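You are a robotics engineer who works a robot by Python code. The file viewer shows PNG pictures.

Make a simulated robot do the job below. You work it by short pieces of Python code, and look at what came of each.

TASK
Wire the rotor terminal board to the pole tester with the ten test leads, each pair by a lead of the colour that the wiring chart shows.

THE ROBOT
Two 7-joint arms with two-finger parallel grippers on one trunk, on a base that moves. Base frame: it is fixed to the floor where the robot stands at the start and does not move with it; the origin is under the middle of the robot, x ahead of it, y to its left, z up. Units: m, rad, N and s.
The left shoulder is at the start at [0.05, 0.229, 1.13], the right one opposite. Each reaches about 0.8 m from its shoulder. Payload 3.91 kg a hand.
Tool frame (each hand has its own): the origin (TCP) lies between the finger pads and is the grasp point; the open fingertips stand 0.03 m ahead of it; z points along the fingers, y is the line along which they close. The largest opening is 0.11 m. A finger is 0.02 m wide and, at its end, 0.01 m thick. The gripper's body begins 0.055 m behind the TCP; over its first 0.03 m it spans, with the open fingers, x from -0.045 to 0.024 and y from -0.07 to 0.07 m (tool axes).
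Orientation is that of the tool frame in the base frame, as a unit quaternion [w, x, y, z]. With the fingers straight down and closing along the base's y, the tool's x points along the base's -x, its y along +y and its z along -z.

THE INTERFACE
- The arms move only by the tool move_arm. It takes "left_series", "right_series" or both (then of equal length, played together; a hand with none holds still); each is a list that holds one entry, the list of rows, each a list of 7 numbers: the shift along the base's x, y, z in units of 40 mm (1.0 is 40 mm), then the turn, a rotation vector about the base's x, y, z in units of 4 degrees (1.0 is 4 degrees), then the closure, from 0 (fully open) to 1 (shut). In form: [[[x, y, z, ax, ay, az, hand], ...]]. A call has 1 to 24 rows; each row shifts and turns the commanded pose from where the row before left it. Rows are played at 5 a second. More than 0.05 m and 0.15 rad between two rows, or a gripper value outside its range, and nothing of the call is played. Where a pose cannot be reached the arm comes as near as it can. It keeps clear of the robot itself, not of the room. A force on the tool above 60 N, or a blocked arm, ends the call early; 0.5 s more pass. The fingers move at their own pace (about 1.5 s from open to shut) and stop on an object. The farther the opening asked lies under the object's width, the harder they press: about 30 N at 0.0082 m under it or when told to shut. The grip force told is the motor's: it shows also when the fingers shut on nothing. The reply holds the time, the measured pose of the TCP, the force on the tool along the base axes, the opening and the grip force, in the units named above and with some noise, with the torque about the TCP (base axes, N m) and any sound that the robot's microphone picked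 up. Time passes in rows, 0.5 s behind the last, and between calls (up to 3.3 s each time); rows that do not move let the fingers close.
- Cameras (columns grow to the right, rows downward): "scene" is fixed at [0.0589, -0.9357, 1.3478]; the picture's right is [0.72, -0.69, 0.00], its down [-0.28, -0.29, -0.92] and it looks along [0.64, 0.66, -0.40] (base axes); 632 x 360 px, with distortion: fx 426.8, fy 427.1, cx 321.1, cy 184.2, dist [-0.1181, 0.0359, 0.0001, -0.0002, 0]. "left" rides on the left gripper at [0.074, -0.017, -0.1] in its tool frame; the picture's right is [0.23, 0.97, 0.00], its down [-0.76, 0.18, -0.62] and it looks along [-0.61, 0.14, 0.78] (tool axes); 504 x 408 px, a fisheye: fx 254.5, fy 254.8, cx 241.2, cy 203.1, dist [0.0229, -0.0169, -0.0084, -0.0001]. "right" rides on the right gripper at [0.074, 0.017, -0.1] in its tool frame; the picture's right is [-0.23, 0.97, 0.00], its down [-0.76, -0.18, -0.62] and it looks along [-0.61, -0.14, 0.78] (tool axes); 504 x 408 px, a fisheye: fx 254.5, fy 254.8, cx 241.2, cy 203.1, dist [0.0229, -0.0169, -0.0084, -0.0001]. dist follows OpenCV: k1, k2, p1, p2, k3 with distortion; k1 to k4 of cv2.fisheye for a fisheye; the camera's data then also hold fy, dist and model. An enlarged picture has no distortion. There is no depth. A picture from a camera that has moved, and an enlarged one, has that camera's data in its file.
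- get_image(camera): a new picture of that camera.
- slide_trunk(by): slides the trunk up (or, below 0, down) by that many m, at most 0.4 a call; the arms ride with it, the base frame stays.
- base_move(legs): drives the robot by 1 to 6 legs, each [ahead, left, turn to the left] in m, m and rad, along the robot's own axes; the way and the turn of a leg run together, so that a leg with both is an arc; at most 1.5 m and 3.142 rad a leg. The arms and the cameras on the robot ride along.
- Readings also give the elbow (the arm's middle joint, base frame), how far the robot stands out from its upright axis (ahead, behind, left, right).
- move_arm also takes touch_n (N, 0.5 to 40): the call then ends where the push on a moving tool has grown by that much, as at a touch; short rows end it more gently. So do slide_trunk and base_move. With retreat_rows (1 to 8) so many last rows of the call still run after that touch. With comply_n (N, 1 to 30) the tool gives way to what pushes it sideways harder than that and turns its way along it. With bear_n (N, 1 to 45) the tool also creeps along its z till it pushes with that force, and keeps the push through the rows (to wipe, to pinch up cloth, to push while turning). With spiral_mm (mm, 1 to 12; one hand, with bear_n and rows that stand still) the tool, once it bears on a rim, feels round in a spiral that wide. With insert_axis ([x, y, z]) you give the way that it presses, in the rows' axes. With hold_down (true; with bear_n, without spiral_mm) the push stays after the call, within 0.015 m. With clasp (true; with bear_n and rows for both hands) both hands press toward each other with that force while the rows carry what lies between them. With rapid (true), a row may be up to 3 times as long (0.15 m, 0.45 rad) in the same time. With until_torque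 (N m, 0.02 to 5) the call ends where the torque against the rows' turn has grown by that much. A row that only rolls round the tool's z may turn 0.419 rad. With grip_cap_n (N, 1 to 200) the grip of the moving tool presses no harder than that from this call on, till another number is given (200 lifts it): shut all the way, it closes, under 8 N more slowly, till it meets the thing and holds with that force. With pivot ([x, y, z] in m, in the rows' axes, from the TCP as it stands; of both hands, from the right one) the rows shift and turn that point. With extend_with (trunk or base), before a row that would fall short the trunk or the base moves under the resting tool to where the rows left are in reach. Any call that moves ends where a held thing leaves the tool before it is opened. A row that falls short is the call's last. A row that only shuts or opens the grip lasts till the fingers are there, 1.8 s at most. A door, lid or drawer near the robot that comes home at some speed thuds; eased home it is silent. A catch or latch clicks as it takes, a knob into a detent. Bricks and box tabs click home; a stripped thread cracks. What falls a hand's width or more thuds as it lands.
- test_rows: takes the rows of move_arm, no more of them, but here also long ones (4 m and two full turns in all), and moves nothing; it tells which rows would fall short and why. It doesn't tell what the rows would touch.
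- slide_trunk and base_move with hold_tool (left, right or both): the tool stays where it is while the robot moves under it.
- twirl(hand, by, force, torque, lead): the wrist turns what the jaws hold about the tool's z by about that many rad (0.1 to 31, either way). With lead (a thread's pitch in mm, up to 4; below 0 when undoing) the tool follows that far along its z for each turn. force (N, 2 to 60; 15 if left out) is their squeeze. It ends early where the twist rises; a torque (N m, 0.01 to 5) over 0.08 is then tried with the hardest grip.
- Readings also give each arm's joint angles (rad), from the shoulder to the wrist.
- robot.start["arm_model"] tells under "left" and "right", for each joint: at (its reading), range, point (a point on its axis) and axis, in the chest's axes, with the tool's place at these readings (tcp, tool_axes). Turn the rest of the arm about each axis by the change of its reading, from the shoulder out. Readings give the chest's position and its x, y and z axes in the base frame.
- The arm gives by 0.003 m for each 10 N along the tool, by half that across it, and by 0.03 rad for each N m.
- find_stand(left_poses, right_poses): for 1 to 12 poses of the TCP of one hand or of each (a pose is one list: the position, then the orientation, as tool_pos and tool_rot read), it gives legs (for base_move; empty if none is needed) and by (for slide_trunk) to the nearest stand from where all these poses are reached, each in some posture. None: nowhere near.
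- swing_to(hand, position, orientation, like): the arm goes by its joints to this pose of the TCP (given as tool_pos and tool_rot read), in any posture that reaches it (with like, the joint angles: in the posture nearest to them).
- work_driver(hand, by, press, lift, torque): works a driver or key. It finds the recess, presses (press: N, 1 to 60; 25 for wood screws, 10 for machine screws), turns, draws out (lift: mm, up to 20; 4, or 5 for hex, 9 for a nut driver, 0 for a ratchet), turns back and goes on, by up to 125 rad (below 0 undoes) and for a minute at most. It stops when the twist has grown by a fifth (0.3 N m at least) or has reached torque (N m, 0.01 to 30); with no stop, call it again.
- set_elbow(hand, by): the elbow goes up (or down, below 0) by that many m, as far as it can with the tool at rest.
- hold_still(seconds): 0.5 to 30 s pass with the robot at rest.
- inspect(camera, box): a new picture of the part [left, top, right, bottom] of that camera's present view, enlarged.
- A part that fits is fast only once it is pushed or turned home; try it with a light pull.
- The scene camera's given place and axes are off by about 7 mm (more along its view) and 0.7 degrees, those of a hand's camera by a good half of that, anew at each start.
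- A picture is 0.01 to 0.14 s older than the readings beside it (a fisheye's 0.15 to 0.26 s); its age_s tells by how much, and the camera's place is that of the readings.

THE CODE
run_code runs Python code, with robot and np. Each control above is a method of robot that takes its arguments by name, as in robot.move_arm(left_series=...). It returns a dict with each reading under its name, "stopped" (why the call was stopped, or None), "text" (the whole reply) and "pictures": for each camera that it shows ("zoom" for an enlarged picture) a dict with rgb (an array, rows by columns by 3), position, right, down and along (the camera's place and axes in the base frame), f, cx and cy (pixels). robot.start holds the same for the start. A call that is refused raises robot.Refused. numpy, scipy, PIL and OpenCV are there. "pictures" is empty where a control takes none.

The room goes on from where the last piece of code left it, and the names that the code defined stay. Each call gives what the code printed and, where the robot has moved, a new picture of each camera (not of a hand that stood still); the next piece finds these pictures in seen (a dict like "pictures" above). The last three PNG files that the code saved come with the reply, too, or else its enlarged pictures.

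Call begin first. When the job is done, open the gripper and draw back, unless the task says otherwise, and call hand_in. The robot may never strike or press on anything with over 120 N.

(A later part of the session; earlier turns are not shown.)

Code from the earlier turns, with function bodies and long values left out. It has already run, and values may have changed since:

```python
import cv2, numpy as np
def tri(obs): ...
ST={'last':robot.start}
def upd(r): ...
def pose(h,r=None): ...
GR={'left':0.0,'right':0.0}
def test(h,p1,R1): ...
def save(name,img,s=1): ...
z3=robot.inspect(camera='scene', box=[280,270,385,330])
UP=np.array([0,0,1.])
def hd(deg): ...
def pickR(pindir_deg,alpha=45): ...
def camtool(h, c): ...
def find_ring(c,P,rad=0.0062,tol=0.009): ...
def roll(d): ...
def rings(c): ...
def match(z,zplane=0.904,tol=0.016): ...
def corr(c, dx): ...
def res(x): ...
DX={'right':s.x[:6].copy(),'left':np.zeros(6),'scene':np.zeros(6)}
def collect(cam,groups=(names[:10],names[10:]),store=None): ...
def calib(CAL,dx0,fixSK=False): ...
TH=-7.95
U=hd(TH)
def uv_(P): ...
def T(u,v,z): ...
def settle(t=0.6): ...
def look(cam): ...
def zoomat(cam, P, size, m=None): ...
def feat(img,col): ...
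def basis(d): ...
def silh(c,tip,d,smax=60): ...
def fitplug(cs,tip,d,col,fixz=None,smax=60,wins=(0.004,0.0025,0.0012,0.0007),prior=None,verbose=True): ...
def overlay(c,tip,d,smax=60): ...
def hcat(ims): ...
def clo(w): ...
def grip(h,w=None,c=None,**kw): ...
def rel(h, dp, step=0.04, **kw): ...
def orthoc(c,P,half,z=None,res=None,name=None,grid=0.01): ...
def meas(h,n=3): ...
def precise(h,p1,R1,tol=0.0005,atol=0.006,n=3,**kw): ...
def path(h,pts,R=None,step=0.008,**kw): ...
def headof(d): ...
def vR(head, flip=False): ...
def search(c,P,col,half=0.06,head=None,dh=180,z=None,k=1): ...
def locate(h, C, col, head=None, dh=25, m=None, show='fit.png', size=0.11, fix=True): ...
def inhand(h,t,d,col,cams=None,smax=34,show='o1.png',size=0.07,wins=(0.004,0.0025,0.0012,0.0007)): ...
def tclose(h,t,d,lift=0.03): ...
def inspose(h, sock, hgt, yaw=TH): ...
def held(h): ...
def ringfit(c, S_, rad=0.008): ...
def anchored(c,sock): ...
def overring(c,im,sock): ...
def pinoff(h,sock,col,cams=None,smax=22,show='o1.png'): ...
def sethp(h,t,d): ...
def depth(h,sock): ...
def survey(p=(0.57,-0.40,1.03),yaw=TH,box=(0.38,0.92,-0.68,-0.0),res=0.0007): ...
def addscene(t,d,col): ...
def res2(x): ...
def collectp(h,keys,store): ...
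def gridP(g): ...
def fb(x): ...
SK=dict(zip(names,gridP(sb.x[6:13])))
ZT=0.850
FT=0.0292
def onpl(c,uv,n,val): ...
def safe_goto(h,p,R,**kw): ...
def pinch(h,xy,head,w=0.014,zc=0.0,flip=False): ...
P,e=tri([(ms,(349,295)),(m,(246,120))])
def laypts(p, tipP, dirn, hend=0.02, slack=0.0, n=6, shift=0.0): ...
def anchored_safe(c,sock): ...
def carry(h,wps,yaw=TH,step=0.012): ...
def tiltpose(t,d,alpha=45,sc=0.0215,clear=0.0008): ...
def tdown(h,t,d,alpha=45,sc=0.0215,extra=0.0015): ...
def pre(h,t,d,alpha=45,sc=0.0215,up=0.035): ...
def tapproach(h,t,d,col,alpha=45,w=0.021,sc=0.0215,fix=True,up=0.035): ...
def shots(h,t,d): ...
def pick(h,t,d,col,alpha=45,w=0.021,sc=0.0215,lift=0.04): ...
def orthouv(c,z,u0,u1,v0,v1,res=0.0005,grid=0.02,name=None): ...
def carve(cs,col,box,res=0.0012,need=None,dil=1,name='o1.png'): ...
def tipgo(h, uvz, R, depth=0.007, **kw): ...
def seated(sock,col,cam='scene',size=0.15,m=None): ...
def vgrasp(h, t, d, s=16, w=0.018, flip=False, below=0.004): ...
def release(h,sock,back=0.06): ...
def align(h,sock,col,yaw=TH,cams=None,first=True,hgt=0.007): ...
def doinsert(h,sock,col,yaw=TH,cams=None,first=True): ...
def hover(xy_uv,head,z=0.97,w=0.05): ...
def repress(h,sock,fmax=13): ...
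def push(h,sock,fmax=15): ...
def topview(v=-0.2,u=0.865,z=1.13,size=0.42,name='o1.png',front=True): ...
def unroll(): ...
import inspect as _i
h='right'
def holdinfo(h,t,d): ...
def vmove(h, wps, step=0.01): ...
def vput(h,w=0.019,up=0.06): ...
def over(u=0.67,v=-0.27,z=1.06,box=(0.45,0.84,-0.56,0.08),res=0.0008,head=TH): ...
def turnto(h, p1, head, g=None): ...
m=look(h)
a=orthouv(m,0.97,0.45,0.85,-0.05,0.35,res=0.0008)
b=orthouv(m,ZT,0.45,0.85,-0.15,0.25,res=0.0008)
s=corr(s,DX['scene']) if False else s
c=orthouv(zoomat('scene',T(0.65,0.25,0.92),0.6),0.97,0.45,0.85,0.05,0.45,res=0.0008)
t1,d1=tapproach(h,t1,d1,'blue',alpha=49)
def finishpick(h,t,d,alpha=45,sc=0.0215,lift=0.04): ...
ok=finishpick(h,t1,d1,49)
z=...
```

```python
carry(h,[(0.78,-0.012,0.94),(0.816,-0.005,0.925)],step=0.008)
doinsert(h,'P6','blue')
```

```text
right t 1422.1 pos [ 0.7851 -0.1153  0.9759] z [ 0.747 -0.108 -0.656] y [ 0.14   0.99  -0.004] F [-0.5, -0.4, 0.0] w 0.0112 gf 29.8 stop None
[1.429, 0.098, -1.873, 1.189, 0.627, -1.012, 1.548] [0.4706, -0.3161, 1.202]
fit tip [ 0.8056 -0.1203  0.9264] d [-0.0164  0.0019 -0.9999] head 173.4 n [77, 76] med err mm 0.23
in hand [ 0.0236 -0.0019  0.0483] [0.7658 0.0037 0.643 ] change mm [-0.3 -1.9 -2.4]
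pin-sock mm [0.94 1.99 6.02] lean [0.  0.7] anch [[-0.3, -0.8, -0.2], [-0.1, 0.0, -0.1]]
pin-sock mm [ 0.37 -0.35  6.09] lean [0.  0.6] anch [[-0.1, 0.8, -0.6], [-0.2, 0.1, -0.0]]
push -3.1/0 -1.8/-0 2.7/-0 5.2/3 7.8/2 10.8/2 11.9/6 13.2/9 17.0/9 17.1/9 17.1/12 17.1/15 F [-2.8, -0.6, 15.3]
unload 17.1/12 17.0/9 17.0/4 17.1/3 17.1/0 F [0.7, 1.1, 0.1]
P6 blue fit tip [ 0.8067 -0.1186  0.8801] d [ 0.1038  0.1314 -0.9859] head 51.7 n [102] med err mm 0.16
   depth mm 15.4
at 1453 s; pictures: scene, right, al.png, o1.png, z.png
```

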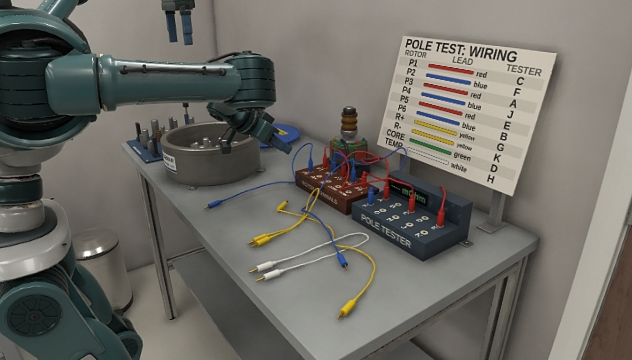

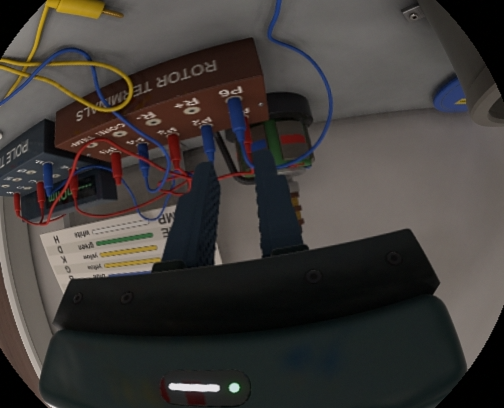

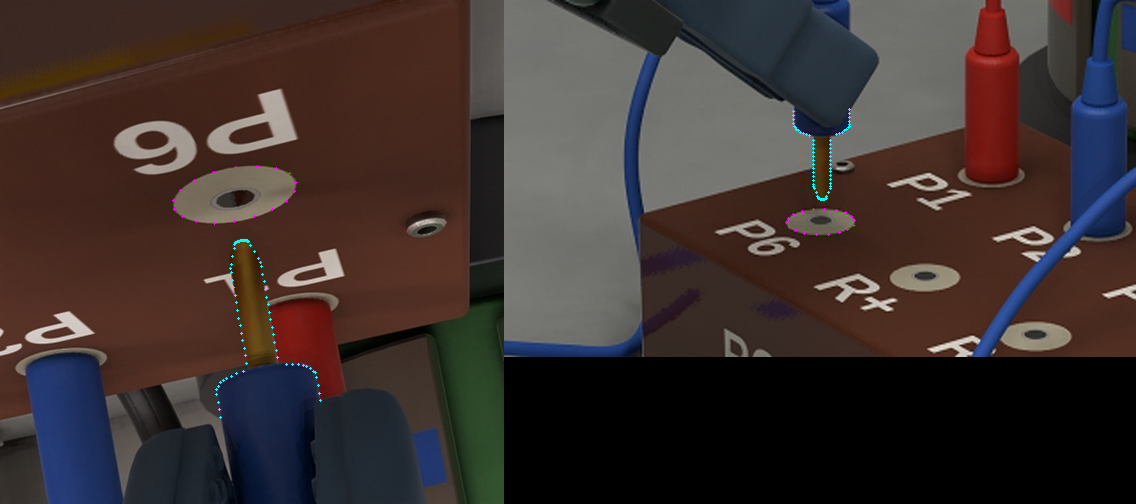

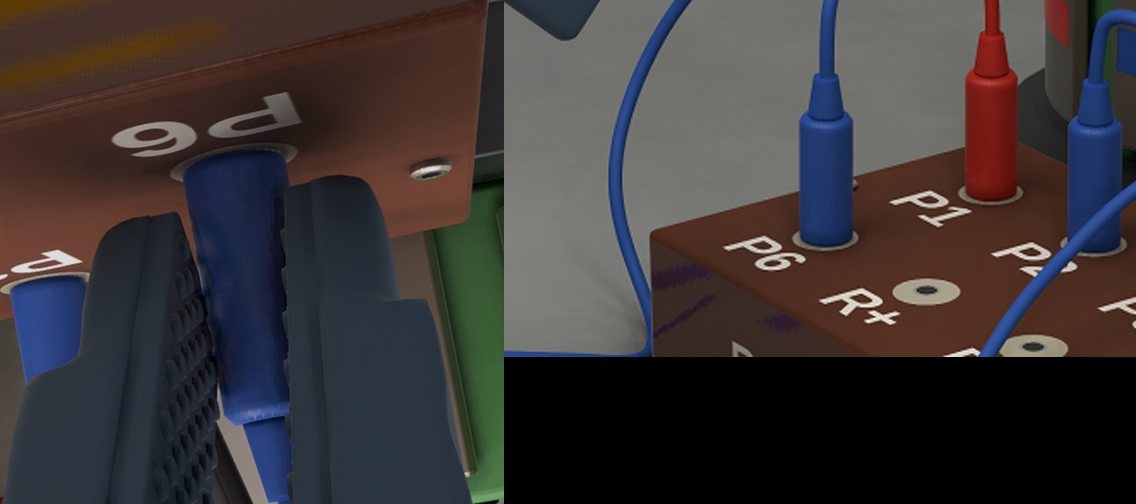

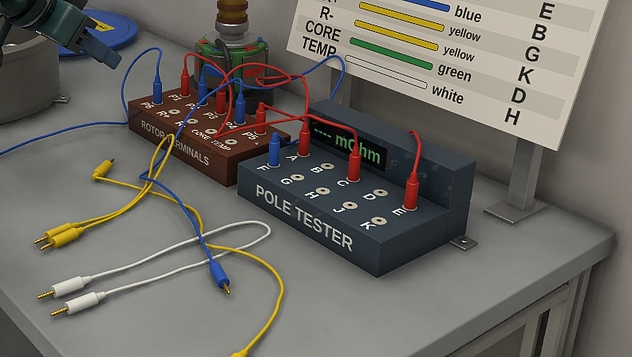

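```python
def seat2(sock,col,cams=('scene',),ms=None,ret=False):
    S_=SK[sock]; zs=[zoomat(c,S_+[0,0,0.02],0.15 if c=='scene' else 0.09,None if ms is None else ms[c]) for c in cams]
    pr=lambda t,d: np.r_[(t[:2]-S_[:2])/0.0003,d[:2]/0.004]
    print(sock,col,end=' ')
    t,d=fitplug(zs,S_-[0,0,0.0178],-UP,col,wins=(0.002,0.0012,0.0007),prior=pr,verbose=True)
    print('   depth mm %.1f'%((S_[2]-t[2])*1000))
    return hcat([overlay(z,t,d) for z in zs])
save('o1.png',seat2('P6','blue',('scene','right')))
_=seat2('P6','blue')
```

```text
P6 blue fit tip [ 0.8065 -0.1187  0.8774] d [-0.0073  0.01   -0.9999] head 126.1 n [98, 97] med err mm 0.08
   depth mm 18.1
P6 blue fit tip [ 0.8068 -0.1184  0.8777] d [-0.0014  0.0166 -0.9999] head 94.8 n [98] med err mm 0.17
   depth mm 17.8
at 1453 s; pictures: o1.png
```

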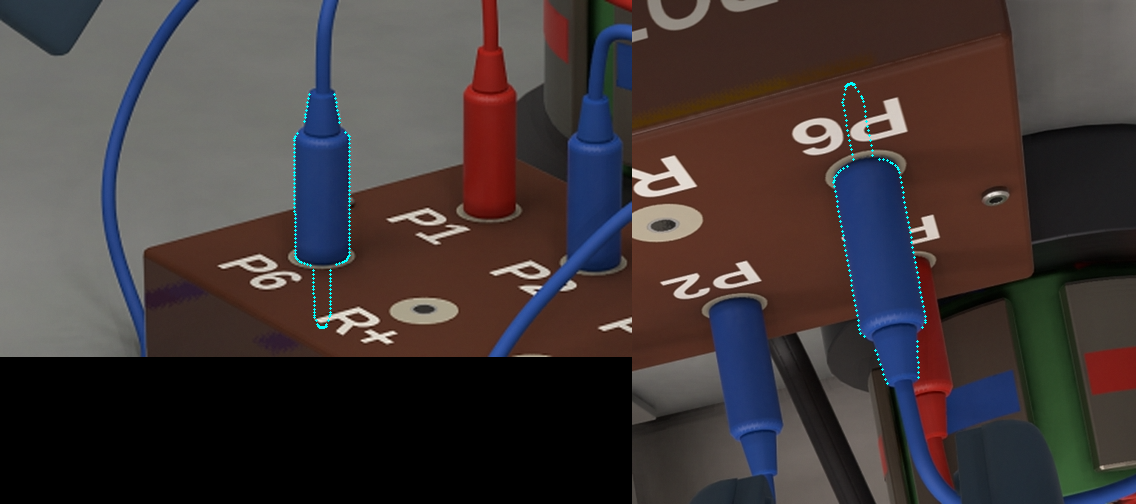

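```python
r=rel(h,-0.05*U+[0,0,0.03],step=0.01)
safe_goto(h,T(0.59,0.01,0.98),vR(TH-175),g=clo(0.04),quiet=True); settle(1.0)
m=look(h)
t2,d2=locate(h,T(0.55,0.034,0)[:2],'blue',TH-168,dh=25,m=m,size=0.14,show='fit.png'); print(uv_(t2),headof(d2)-TH)
vgrasp(h,t2,d2,s=16,w=0.022)
holdinfo(h,t2,d2); assert 0.010<ST['last']['right_gripper_width']<0.0125
rel(h,[0,0,0.008],step=0.004)
vmove(h,[(0.585,0.0,0.866,-175),(0.585,-0.035,0.864,-182)],step=0.006)
vput(h,w=0.018,up=0.08); grip(h,w=0.04); settle(1.5)
t2,d2=locate(h,T(0.56,-0.035,0)[:2],'blue',TH-182,dh=25,size=0.14,show='o1.png'); print(uv_(t2),headof(d2)-TH)
```

```text
score 1.20 fit tip [ 0.5074 -0.0415  0.8566] d [-0.9936 -0.1131 -0.0001] head -173.5 n [149] med err mm 0.11
[[0.5083 0.029  0.8566]] -165.55597998243323
precise 1 err mm [ 1.3  0.1 -0. ] deg 0.20
right t 1465.3 pos [ 0.5411 -0.0372  0.8817] z [-0.002 -0.    -1.   ] y [-0.116  0.993  0.   ] F [0.1, -0.3, 0.6] w 0.0224 gf 0.1 stop None
width 0.0119
right t 1471.4 pos [ 0.5482 -0.1114  0.8891] z [ 0.002 -0.    -1.   ] y [0.163 0.987 0.   ] F [-0.7, 0.3, -0.4] w 0.0119 gf 30.0 stop None
[1.299, 0.307, -1.785, 1.635, 1.281, -1.297, 1.419]
right t 1472.9 pos [ 0.5493 -0.1106  0.8821] z [ 0.  0. -1.] y [0.163 0.987 0.   ] F [-0.4, -0.1, 0.1] w 0.0119 gf 30.0 stop stopped in row 4 (right hand): the force on the tool changed by as much as was asked; the commanded pose now lies on the row's line, as far along as the tool got
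score 1.02 fit tip [ 0.5104 -0.0826  0.8566] d [-0.9885 -0.1511  0.0004] head -171.3 n [150] med err mm 0.14
[[ 0.5169 -0.0112  0.8566]] -163.36211296883576
at 1480 s; pictures: scene, right, fit.png, o1.png
```

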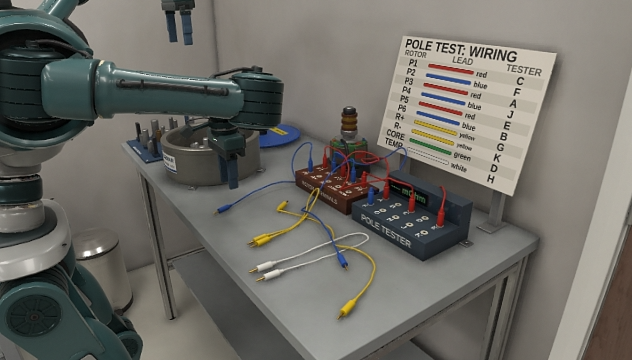

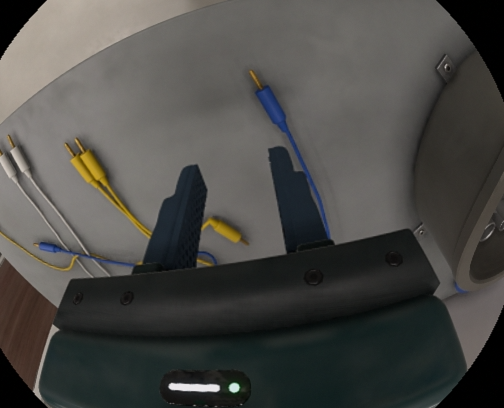

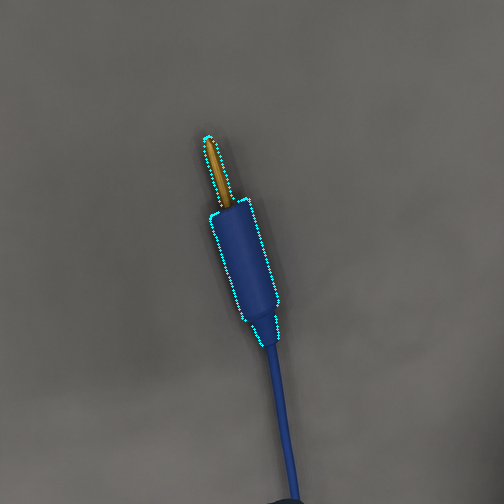

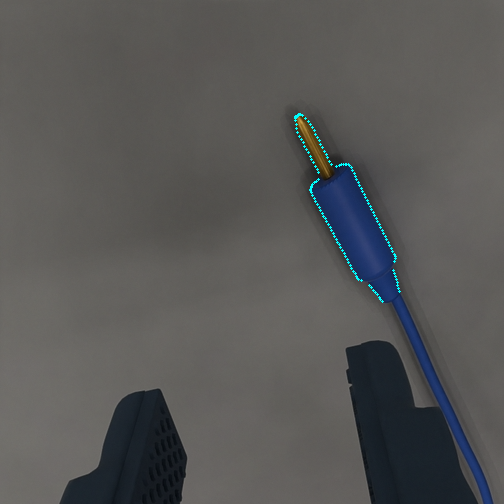

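```python
t2,d2=tapproach(h,t2,d2,'blue',alpha=49)
ok=finishpick(h,t2,d2,49)
if ok:
    rel(h,[0,0,0.03],step=0.01)
    carry(h,[(0.60,0.0,0.96,TH+10),(0.66,0.0,1.08,TH+5),(0.74,-0.005,1.19),(0.81,-0.02,1.235)])
    z=zoomat('scene',T(0.80,-0.02,1.08),0.75); save('z.png',z['rgb'])
```

```text
[1.232, -0.166, -1.676, 0.667, 1.78, -1.885, 0.588]
score 0.79 fit tip [ 0.5109 -0.0736  0.8566] d [-0.9882 -0.153  -0.    ] head -171.2 n [102] med err mm 0.03
precise 0 err mm [-0.5  0.1 -0.8] deg 0.18
stop dz mm -1.0 F [0.3, 0.1, 0.3]
right t 1493.7 pos [ 0.5613 -0.0644  0.8786] z [-0.646 -0.102 -0.756] y [-0.154  0.988 -0.002] F [-1.0, -0.4, 1.0] w 0.0115 gf 29.7 stop None
right t 1496.2 pos [ 0.5615 -0.0648  0.9202] z [-0.646 -0.102 -0.756] y [-0.154  0.988 -0.002] F [0.5, 0.3, -0.8] w 0.0115 gf 30.3 stop None
expected in tool [0.0244 0.     0.0501] [0.7561 0.     0.6545]
right t 1509.1 pos [ 0.7769 -0.1306  1.2877] z [ 0.756 -0.097 -0.648] y [0.13  0.991 0.003] F [-0.5, -0.1, -1.1] w 0.0115 gf 30.0 stop None
[1.819, 0.176, -1.421, 1.257, 0.984, -1.408, 1.079] [0.456, -0.3378, 1.3288]
at 1509 s; pictures: scene, right, fit.png, o1.png, z.png
```

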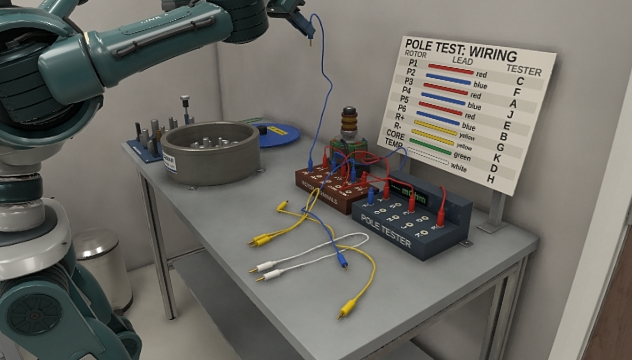

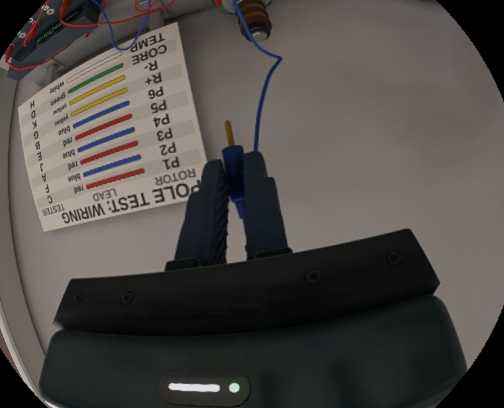

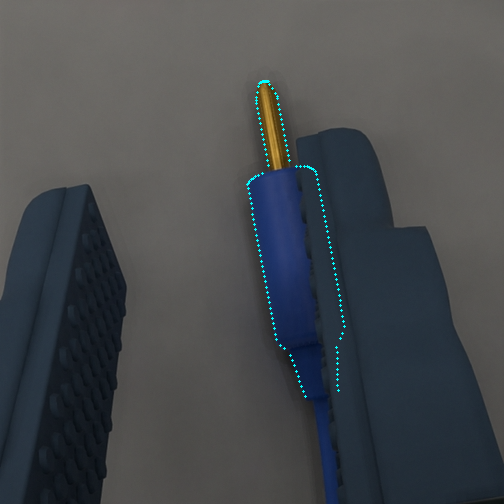

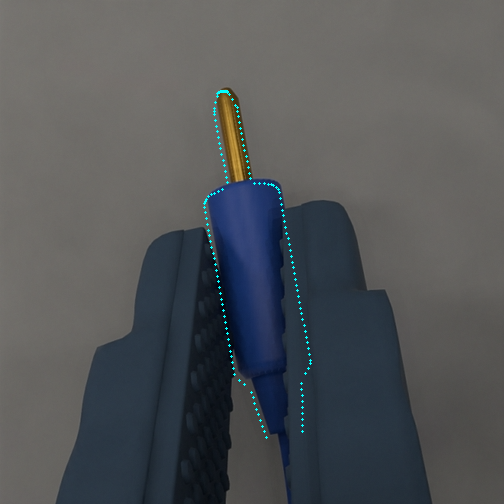

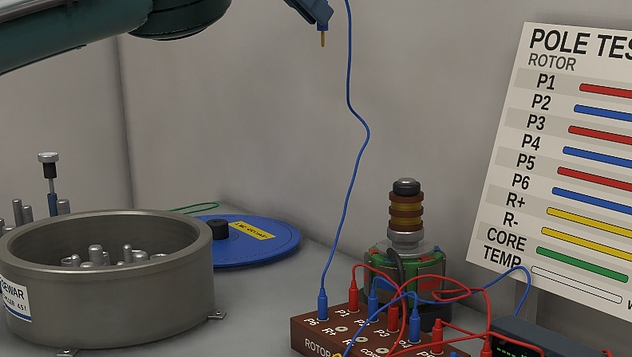

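```python
carry(h,[(0.88,-0.09,1.21),(0.915,-0.18,1.15),(0.92,-0.25,1.08),(0.915,-0.29,1.02)])
z=zoomat('scene',T(0.87,-0.18,0.98),0.45); save('z.png',z['rgb'])
```

```text
right t 1518.4 pos [ 0.8438 -0.4097  1.0719] z [ 0.748 -0.102 -0.656] y [ 0.133  0.991 -0.003] F [-0.2, -0.4, 1.0] w 0.0115 gf 30.0 stop None
[1.438, 0.586, -1.492, 1.011, 1.011, -0.761, 0.627] [0.4097, -0.4558, 1.2165]
at 1518 s; pictures: scene, right, z.png
```

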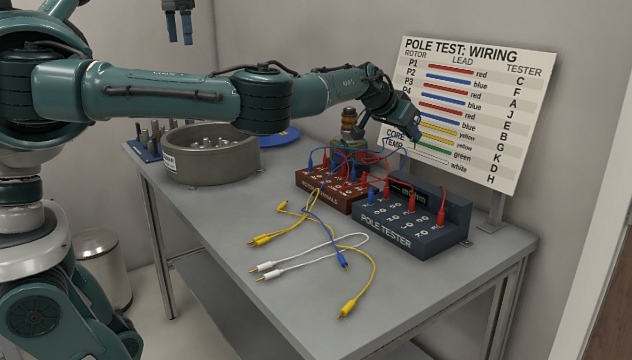

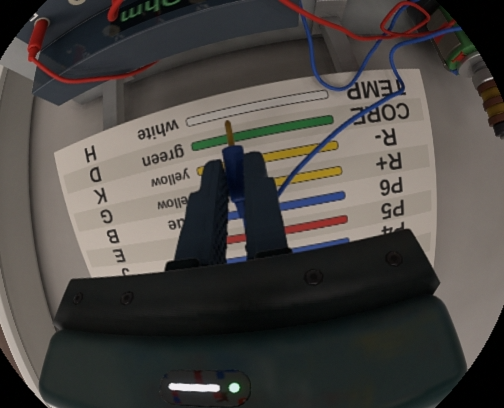

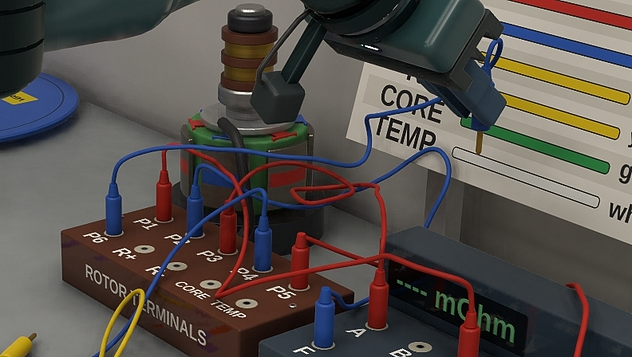

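```python
carry(h,[(0.885,-0.298,0.99),(0.872,-0.298,0.955),(0.867,-0.298,0.925)],step=0.006)
z=zoomat('scene',SK['B']+[0,0,0.035],0.24); z2=zoomat('right',SK['B']+[0,0,0.02],0.12); save('z.png',hcat([z['rgb'],z2['rgb']]))
```

```text
right t 1524.4 pos [ 0.7948 -0.4121  0.9759] z [ 0.749 -0.112 -0.653] y [ 0.142  0.99  -0.008] F [-0.5, -0.9, -0.1] w 0.0115 gf 29.6 stop None
[1.257, 0.703, -1.525, 1.211, 0.735, -0.667, 0.908] [0.3742, -0.4815, 1.1739]
at 1524 s; pictures: scene, right, z.png
```

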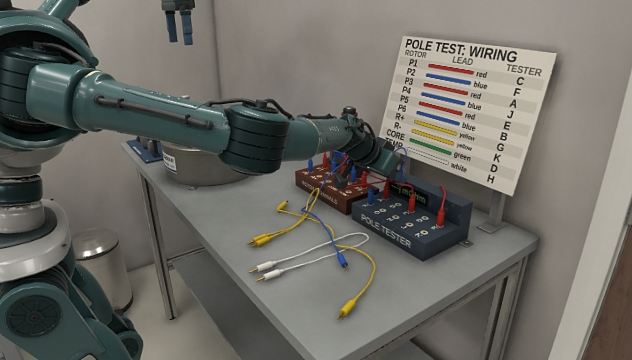

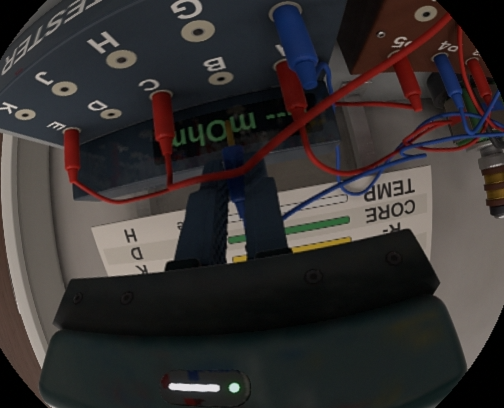

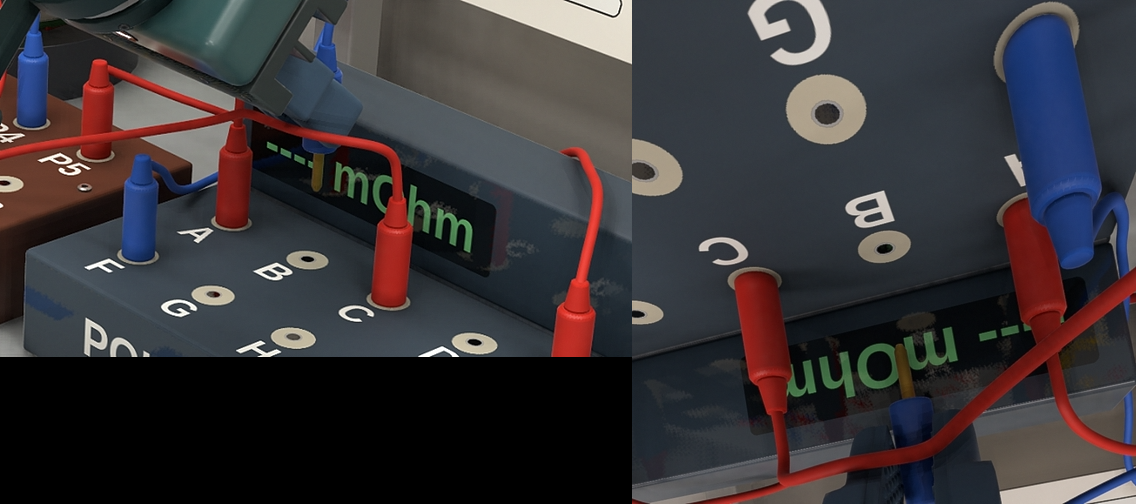

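```python
e=align(h,'B','blue'); print(e)
```

```text
fit tip [ 0.8165 -0.416   0.9258] d [-0.0014 -0.0013 -1.    ] head -137.3 n [79, 67] med err mm 0.17
in hand [ 0.0236 -0.0004  0.0494] [0.7578 0.0061 0.6524] change mm [-0.7 -0.4 -0.6]
pin-sock mm [0.97 1.19 6.4 ] lean [0.2 0.5] anch [[-0.1, -0.6, 0.2], [0.1, -0.0, 0.0]]
pin-sock mm [ 0.87 -0.27  6.65] lean [0.3 0.2] anch [[-0.7, -0.7, -1.1], [0.0, -0.1, 0.0]]
pin-sock mm [-0.54 -0.3   6.67] lean [0.1 0.1] anch [[0.3, -0.4, 0.8], [0.0, -0.0, 0.0]]
pin-sock mm [0.18 0.53 7.79] lean [-0.   0.2] anch [[0.4, 0.6, 0.5], [0.0, -0.0, 0.0]]
0.0005586206235532355
at 1530 s; pictures: scene, right, fit.png, o1.png
```

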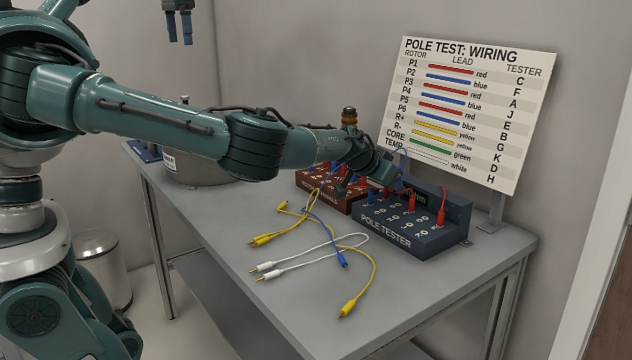

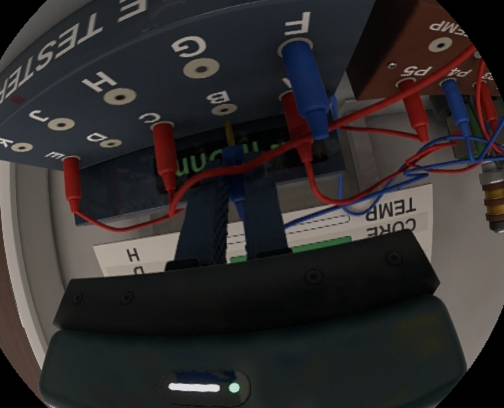

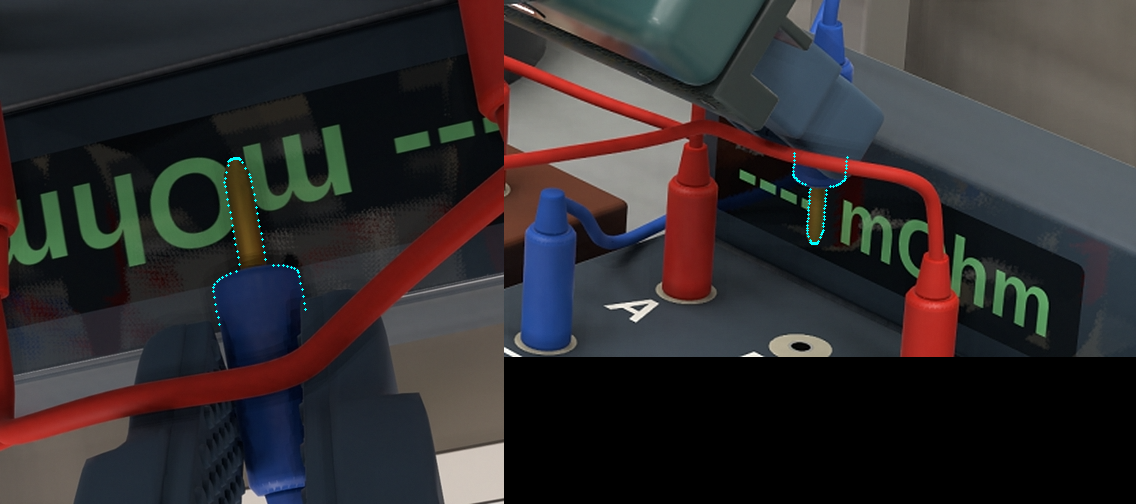

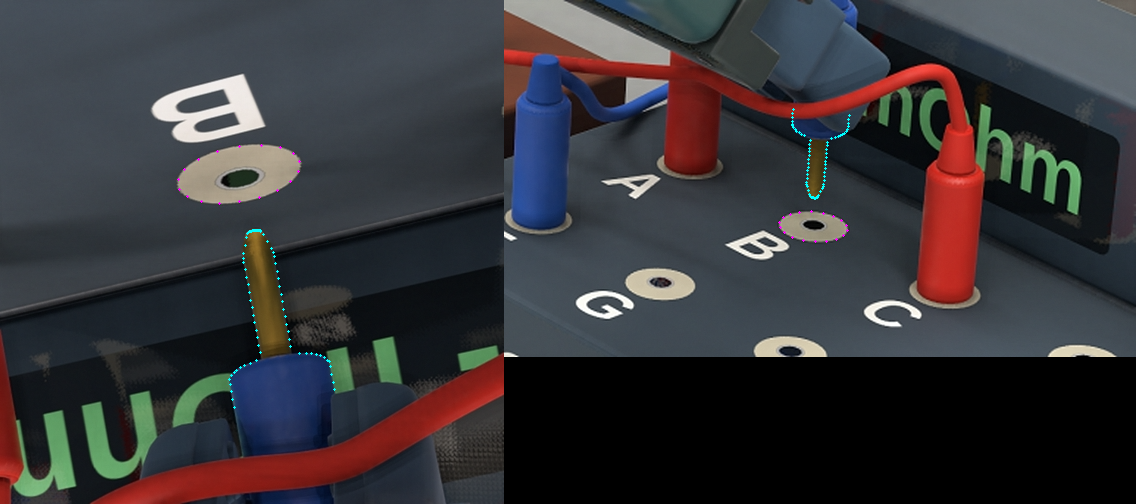

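```python
if push(h,'B'):
    release(h,'B')
    for s,c in (('B','blue'),('C','red'),('A','red'),('F','blue'),('P6','blue')): seat2(s,c)
```

```text
push -3.6/-0 -0.9/0 2.1/0 3.5/1 5.2/4 8.5/4 11.0/6 11.9/8 12.7/9 16.2/9 17.9/10 17.9/13 17.9/16 F [-3.9, 0.6, 16.0]
unload 18.0/13 18.0/10 17.9/7 18.0/3 18.0/4 17.2/2 F [0.1, 2.0, 2.2]
B blue fit tip [ 0.8158 -0.4147  0.8776] d [-0.0118  0.0018 -0.9999] head 171.5 n [92] med err mm 0.10
   depth mm 17.8
C red fit tip [ 0.81   -0.4563  0.8777] d [-0.     -0.0059 -1.    ] head -90.0 n [99] med err mm 0.10
   depth mm 17.8
A red fit tip [ 0.8217 -0.3731  0.8776] d [-0.0023  0.0042 -1.    ] head 118.5 n [90] med err mm 0.06
   depth mm 17.8
F blue fit tip [ 0.7722 -0.3661  0.8777] d [ 0.001   0.0009 -1.    ] head 40.8 n [92] med err mm 0.10
   depth mm 17.8
P6 blue fit tip [ 0.8069 -0.1185  0.8776] d [-0.0001  0.0058 -1.    ] head 91.0 n [84] med err mm 0.15
   depth mm 17.9
at 1560 s; pictures: scene, right, o1.png, z.png
```

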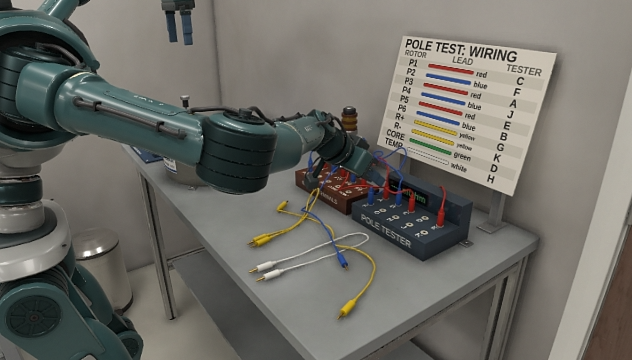

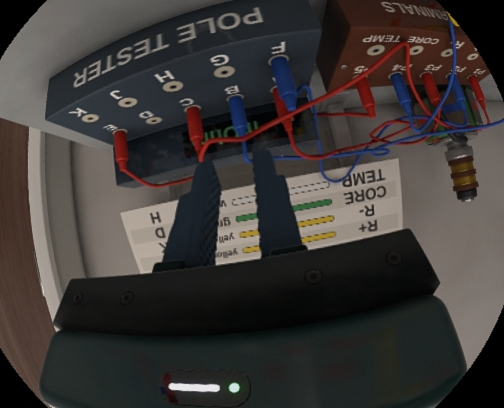

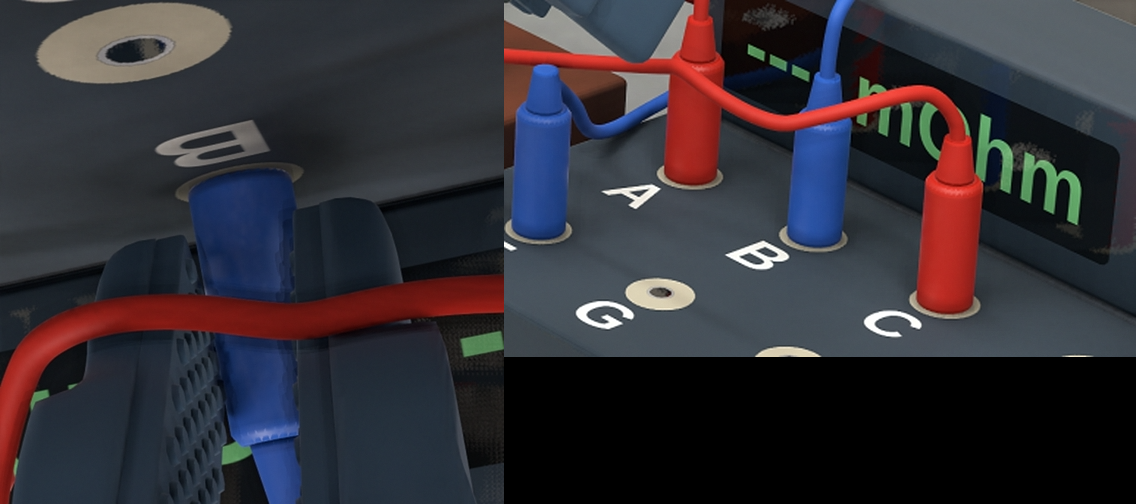

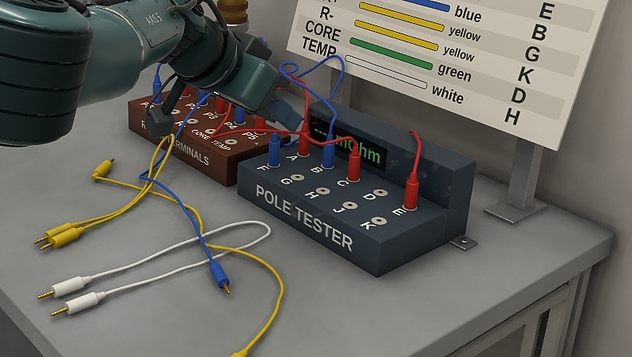

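```python
r=rel(h,-0.06*U+[0,0,0.06],step=0.01,touch_n=3); print(r['stopped'])
safe_goto(h,T(0.60,-0.33,1.20),vR(TH-180),quiet=True); r=settle(1.0)
print(r['text'])
```

```text
None
t: 1568.0
left_tool_pos: [0.5985, 0.1604, 1.2721]
left_tool_rot: [0.003, 0.067, 0.998, 0.0]
left_force: [-0.2, 0.5, 0.4]
left_mean force: [0.09, 0.04, -0.23]
left_ft_torque: [0.0, -0.01, 0.05]
left_gripper_width: 0.11
left_grip_force: 0.0
left_joint angles: [2.361, 0.867, -1.936, 1.733, -1.049, 1.745, -2.318]
left_elbow: [0.4163, 0.3909, 1.3969]
right_tool_pos: [0.5504, -0.4095, 1.1993]
right_tool_rot: [0.001, 0.07, 0.998, -0.001]
right_force: [-0.6, 0.3, -1.0]
right_mean force: [-0.17, 0.11, -0.13]
right_ft_torque: [-0.02, 0.0, 0.03]
right_gripper_width: 0.0214
right_grip_force: 0.1
right_joint angles: [1.733, 1.031, -1.346, 1.696, 1.705, -1.92, 0.7]
right_elbow: [0.3022, -0.5393, 1.2856]
trunk travel left (down, up): [-0.472, 0.031]
robot x, y, heading: [0.1481, -0.0305, -0.142]
stands out: [0.499, 0.295, 0.523, 0.551]
chest position: [0.1485, -0.0306, 1.2519]
chest axes: [[0.9903, -0.1389, 0.0], [0.1389, 0.9903, 0.0], [0.0, 0.0, 1.0]]
at 1568 s; pictures: scene, right
```

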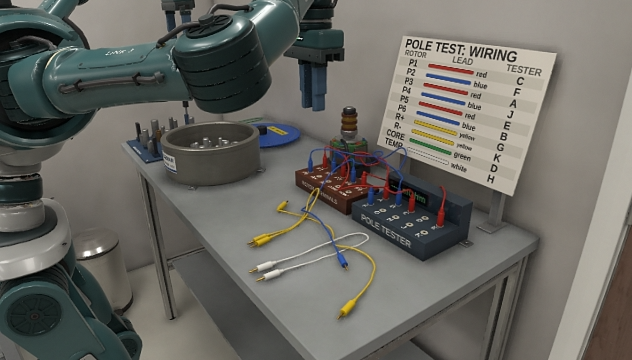

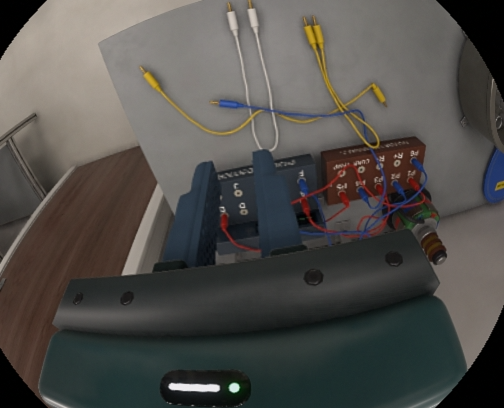

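```python
hl='left'; GR[hl]=0.0
print(robot.start['arm_model']['left']['range'])
print(test(hl,T(0.62,0.52,1.25),vR(TH+195)))
r=safe_goto(hl,T(0.62,0.52,1.25),vR(TH+195),quiet=True); r=settle(1.0); print(r['left_joint angles'],r['left_elbow'])
m=look(hl)
orthouv(m,ZT,0.42,1.12,0.2,0.9,res=0.001,grid=0.04,name='o1.png')
z=zoomat(hl,T(0.88,0.66,0.86),0.45,m); save('z.png',z['rgb'])
```

```text
[[-1.15192, 2.96706], [-0.40143, 2.56563], [-2.56563, 2.56563], [0.03491, 2.51327], [-2.86234, 2.86234], [-2.00713, 2.00713], [-3.00197, 3.00197]]
every row is in reach
[2.274, 1.07, -2.049, 1.065, -1.363, 1.855, -2.934] [0.3982, 0.434, 1.3518]
at 1571 s; pictures: scene, left, o1.png, z.png
```

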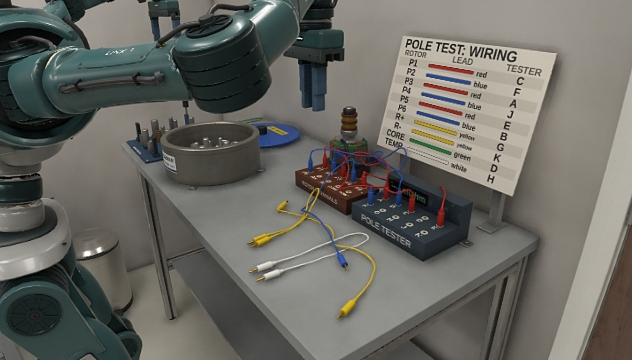

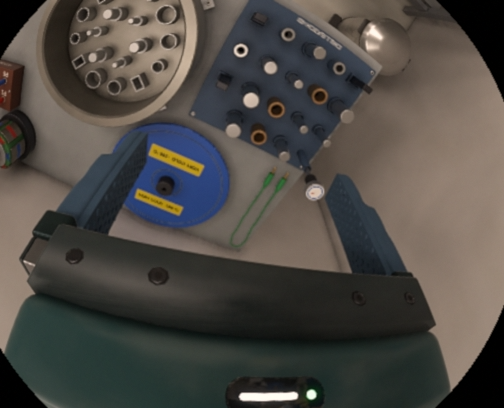

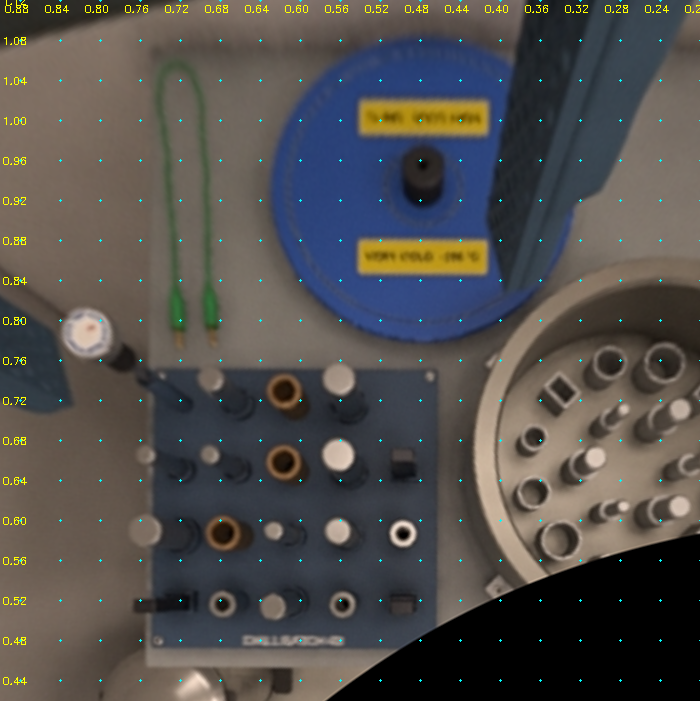

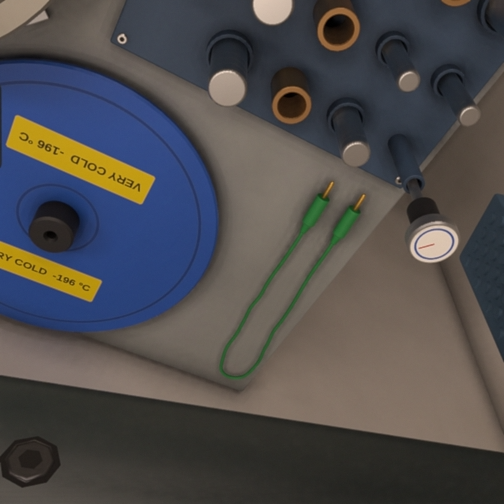

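```python
am=robot.start['arm_model']['left']; print(np.linalg.norm(np.array(am['point'][5])-np.array(am['tcp'])))
safe_goto(hl,T(0.60,0.38,1.24),vR(TH+100),quiet=True); r=safe_goto(hl,T(0.60,0.28,1.22),vR(TH),quiet=True); print(r['left_joint angles'],r['left_elbow'])
BASE0=ST['last']['robot x, y, heading']; print(BASE0)
r=upd(robot.base_move(legs=[[0.0,0.36,0.0]])); print(r['stopped'],r['robot x, y, heading'],uv_(np.r_[r['robot x, y, heading'][:2],0]))
r=settle(1.0); print(uv_(pose(hl)[0]))
```

```text
0.19
Traceback (most recent call last):
  File "code172", line 2, in <module>
    safe_goto(hl,T(0.60,0.38,1.24),vR(TH+100),quiet=True); r=safe_goto(hl,T(0.60,0.28,1.22),vR(TH),quiet=True); print(r['left_joint angles'],r['left_elbow'])
    ~~~~~~~~~^^^^^^^^^^^^^^^^^^^^^^^^^^^^^^^^^^^^^^^^^^^^
  File "code64", line 4, in safe_goto
    if not tx.startswith('every'): raise RuntimeError(tx)
                                   ^^^^^^^^^^^^^^^^^^^^^^
RuntimeError: left hand would fall short: row 2, 3, 4, 5, 6, 7, 8, 9, 10, 11, 12 (row 2: joint 6, 7 at its end (1 is at the shoulder); short by 0.009 m and 0.14 rad; another posture of the arm reaches the last pose; with extend_with the robot looks for a place from which the rows are in reach)
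at 1571 s; pictures: scene
```

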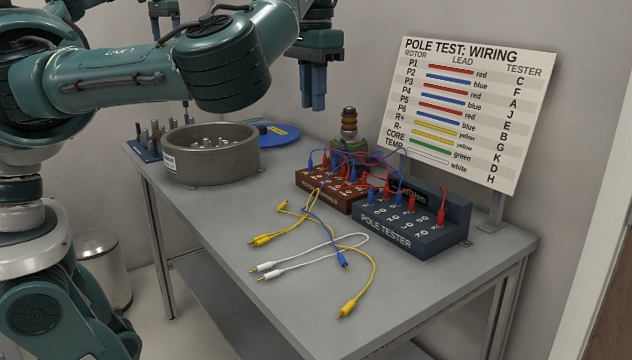

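```python
safe_goto(hl,T(0.60,0.38,1.24),vR(TH+280),quiet=True); r=safe_goto(hl,T(0.60,0.28,1.22),vR(TH),quiet=True); print(r['left_joint angles'],r['left_elbow'])
BASE0=ST['last']['robot x, y, heading']; print(BASE0)
r=upd(robot.base_move(legs=[[0.0,0.36,0.0]])); print(r['stopped'],r['robot x, y, heading'],uv_(np.r_[r['robot x, y, heading'][:2],0]))
r=settle(1.0); print(uv_(pose(hl)[0]))
```

```text
[2.375, 0.895, -2.159, 1.7, -1.101, 1.595, 0.656] [0.4093, 0.3974, 1.3906]
[0.1481, -0.0305, -0.142]
None [0.1973, 0.3214, -0.142] [[0.151  0.3456 0.    ]]
[[0.5997 0.6329 1.2197]]
at 1582 s; pictures: scene, right, left
```

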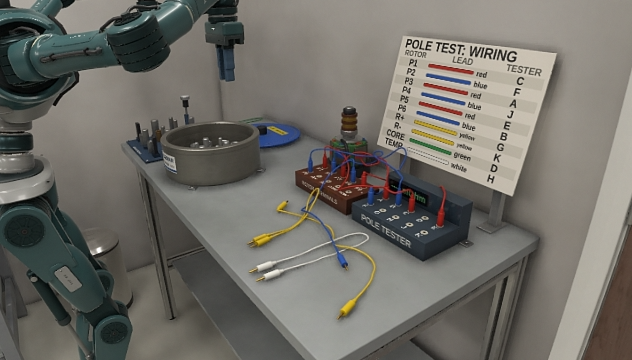

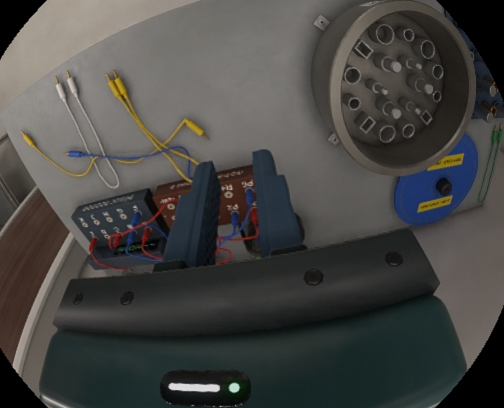

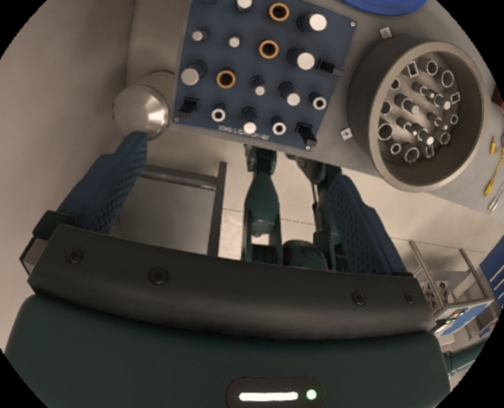

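```python
for al in (75,70,65,60,55):
    R=pickR(TH,al); p=T(0.89,0.707,ZT+0.004)-R@np.array([-0.007,0,FT]); print(al,uv_(p),test(hl,p,R)[:150])
r=safe_goto(hl,T(0.78,0.66,1.22),pickR(TH,65),quiet=True); r=settle(1.0); print(r['left_joint angles'],uv_(np.array(r['left_elbow'])))
m2=look(hl); zs=zoomat('scene',T(0.72,0.715,0.97),0.35); z=zoomat(hl,T(0.80,0.70,0.9),0.3,m2); save('z.png',hcat([zs['rgb'],z['rgb']]))
```

```text
75 [[0.8892 0.707  0.884 ]] left hand would fall short: row 10, 11, 12 (row 10: the arm is stretched; short by 0.018 m and 0.017 rad; no clear posture reaches the last pose from 
70 [[0.8866 0.707  0.8838]] left hand would fall short: row 11, 12 (row 11: the arm is stretched; short by 0.036 m and 0.035 rad; no clear posture reaches the last pose from here
65 [[0.884  0.707  0.8834]] left hand would fall short: row 11, 12 (row 11: the arm is stretched; short by 0.016 m and 0.017 rad; no clear posture reaches the last pose from here
60 [[0.8815 0.707  0.8828]] left hand would fall short: row 12 (row 12: the arm is stretched; short by 0.034 m and 0.035 rad; the last pose is in reach with the trunk moved by -0
55 [[0.879  0.707  0.8819]] left hand would fall short: row 12 (row 12: the arm is stretched; short by 0.016 m and 0.017 rad; the last pose is in reach with the trunk moved by -0
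[2.133, 0.7, -2.1, 1.194, -1.3, 1.201, 0.417] [[0.4168 0.7577 1.3755]]
at 1584 s; pictures: scene, left, z.png
```

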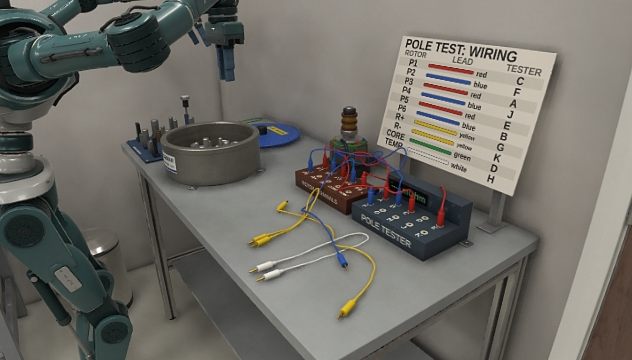

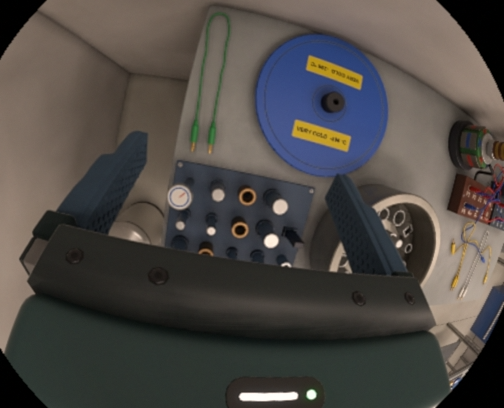

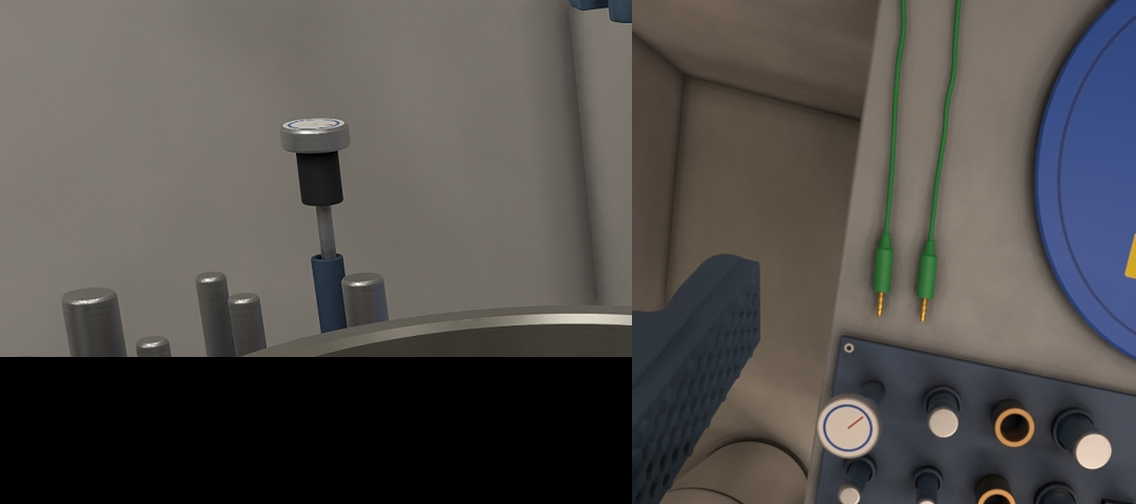

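```python
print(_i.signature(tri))
P=tri([zs,z],[(315,125),(849-632,427)]) if True else None
print(P, uv_(P[0] if isinstance(P,tuple) else P))
P2=tri([zs,z],[(363,278),(943-632,421)]); print(uv_(P2[0] if isinstance(P2,tuple) else P2))
z3=zoomat(hl,T(0.90,0.70,0.853),0.36,m2)
orthouv(z3,0.853,0.74,1.08,0.58,0.80,res=0.0005,name='o1.png')
```

```text
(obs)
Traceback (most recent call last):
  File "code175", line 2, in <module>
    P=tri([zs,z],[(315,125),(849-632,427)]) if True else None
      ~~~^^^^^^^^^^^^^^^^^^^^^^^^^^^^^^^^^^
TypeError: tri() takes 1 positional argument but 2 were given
at 1584 s; pictures: none, as the robot has not moved
```

```python
P=tri([(zs,(315,125)),(z,(849-632,427))]); print(P, uv_(P[0] if isinstance(P,tuple) else P))
P2=tri([(zs,(363,278)),(z,(943-632,421))]); print(uv_(P2[0] if isinstance(P2,tuple) else P2))
z3=zoomat(hl,T(0.90,0.70,0.853),0.36,m2)
orthouv(z3,0.853,0.74,1.08,0.58,0.80,res=0.0005,name='o1.png')
```

```text
(array([0.8115, 0.6081, 1.0003]), [[-0.6, -0.1], [0.3, -0.4]]) [[0.7196 0.7145 1.0003]]
[[0.717  0.6599 0.9277]]
at 1584 s; pictures: o1.png
```

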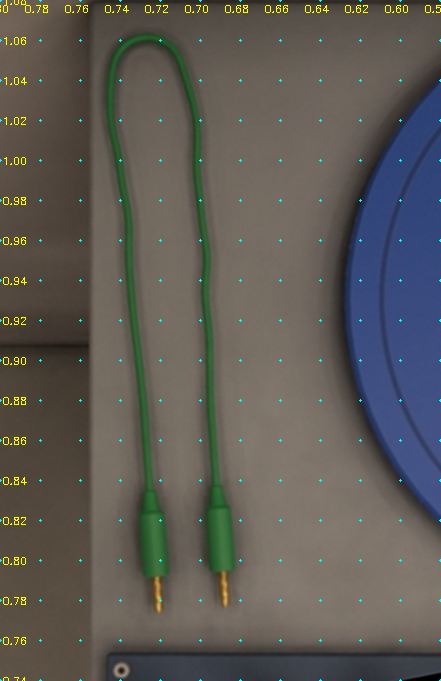

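```python
r=upd(robot.base_move(legs=[[0.048,0.04,0.0]],touch_n=8)); print(r['stopped'],r['robot x, y, heading'],uv_(np.r_[r['robot x, y, heading'][:2],0]))
for al in (74,70,66,62):
    R=pickR(TH,al); p=T(0.878,0.7105,ZT+0.001)-R@np.array([-0.010,0,FT]); print(al,uv_(p),test(hl,p,R)[:150])
```

```text
None [0.2505, 0.3556, -0.138] [[0.1989 0.3868 0.    ]]
74 [[0.8796 0.7105 0.8818]] left hand would fall short: row 12 (row 12: the arm is stretched; short by 0.004 m and 0.0 rad; the last pose is in reach with the trunk moved by -0.0
70 [[0.8774 0.7105 0.8819]] every row is in reach
66 [[0.8753 0.7105 0.8817]] every row is in reach
62 [[0.8731 0.7105 0.8815]] every row is in reach
at 1586 s; pictures: scene, right, left
```

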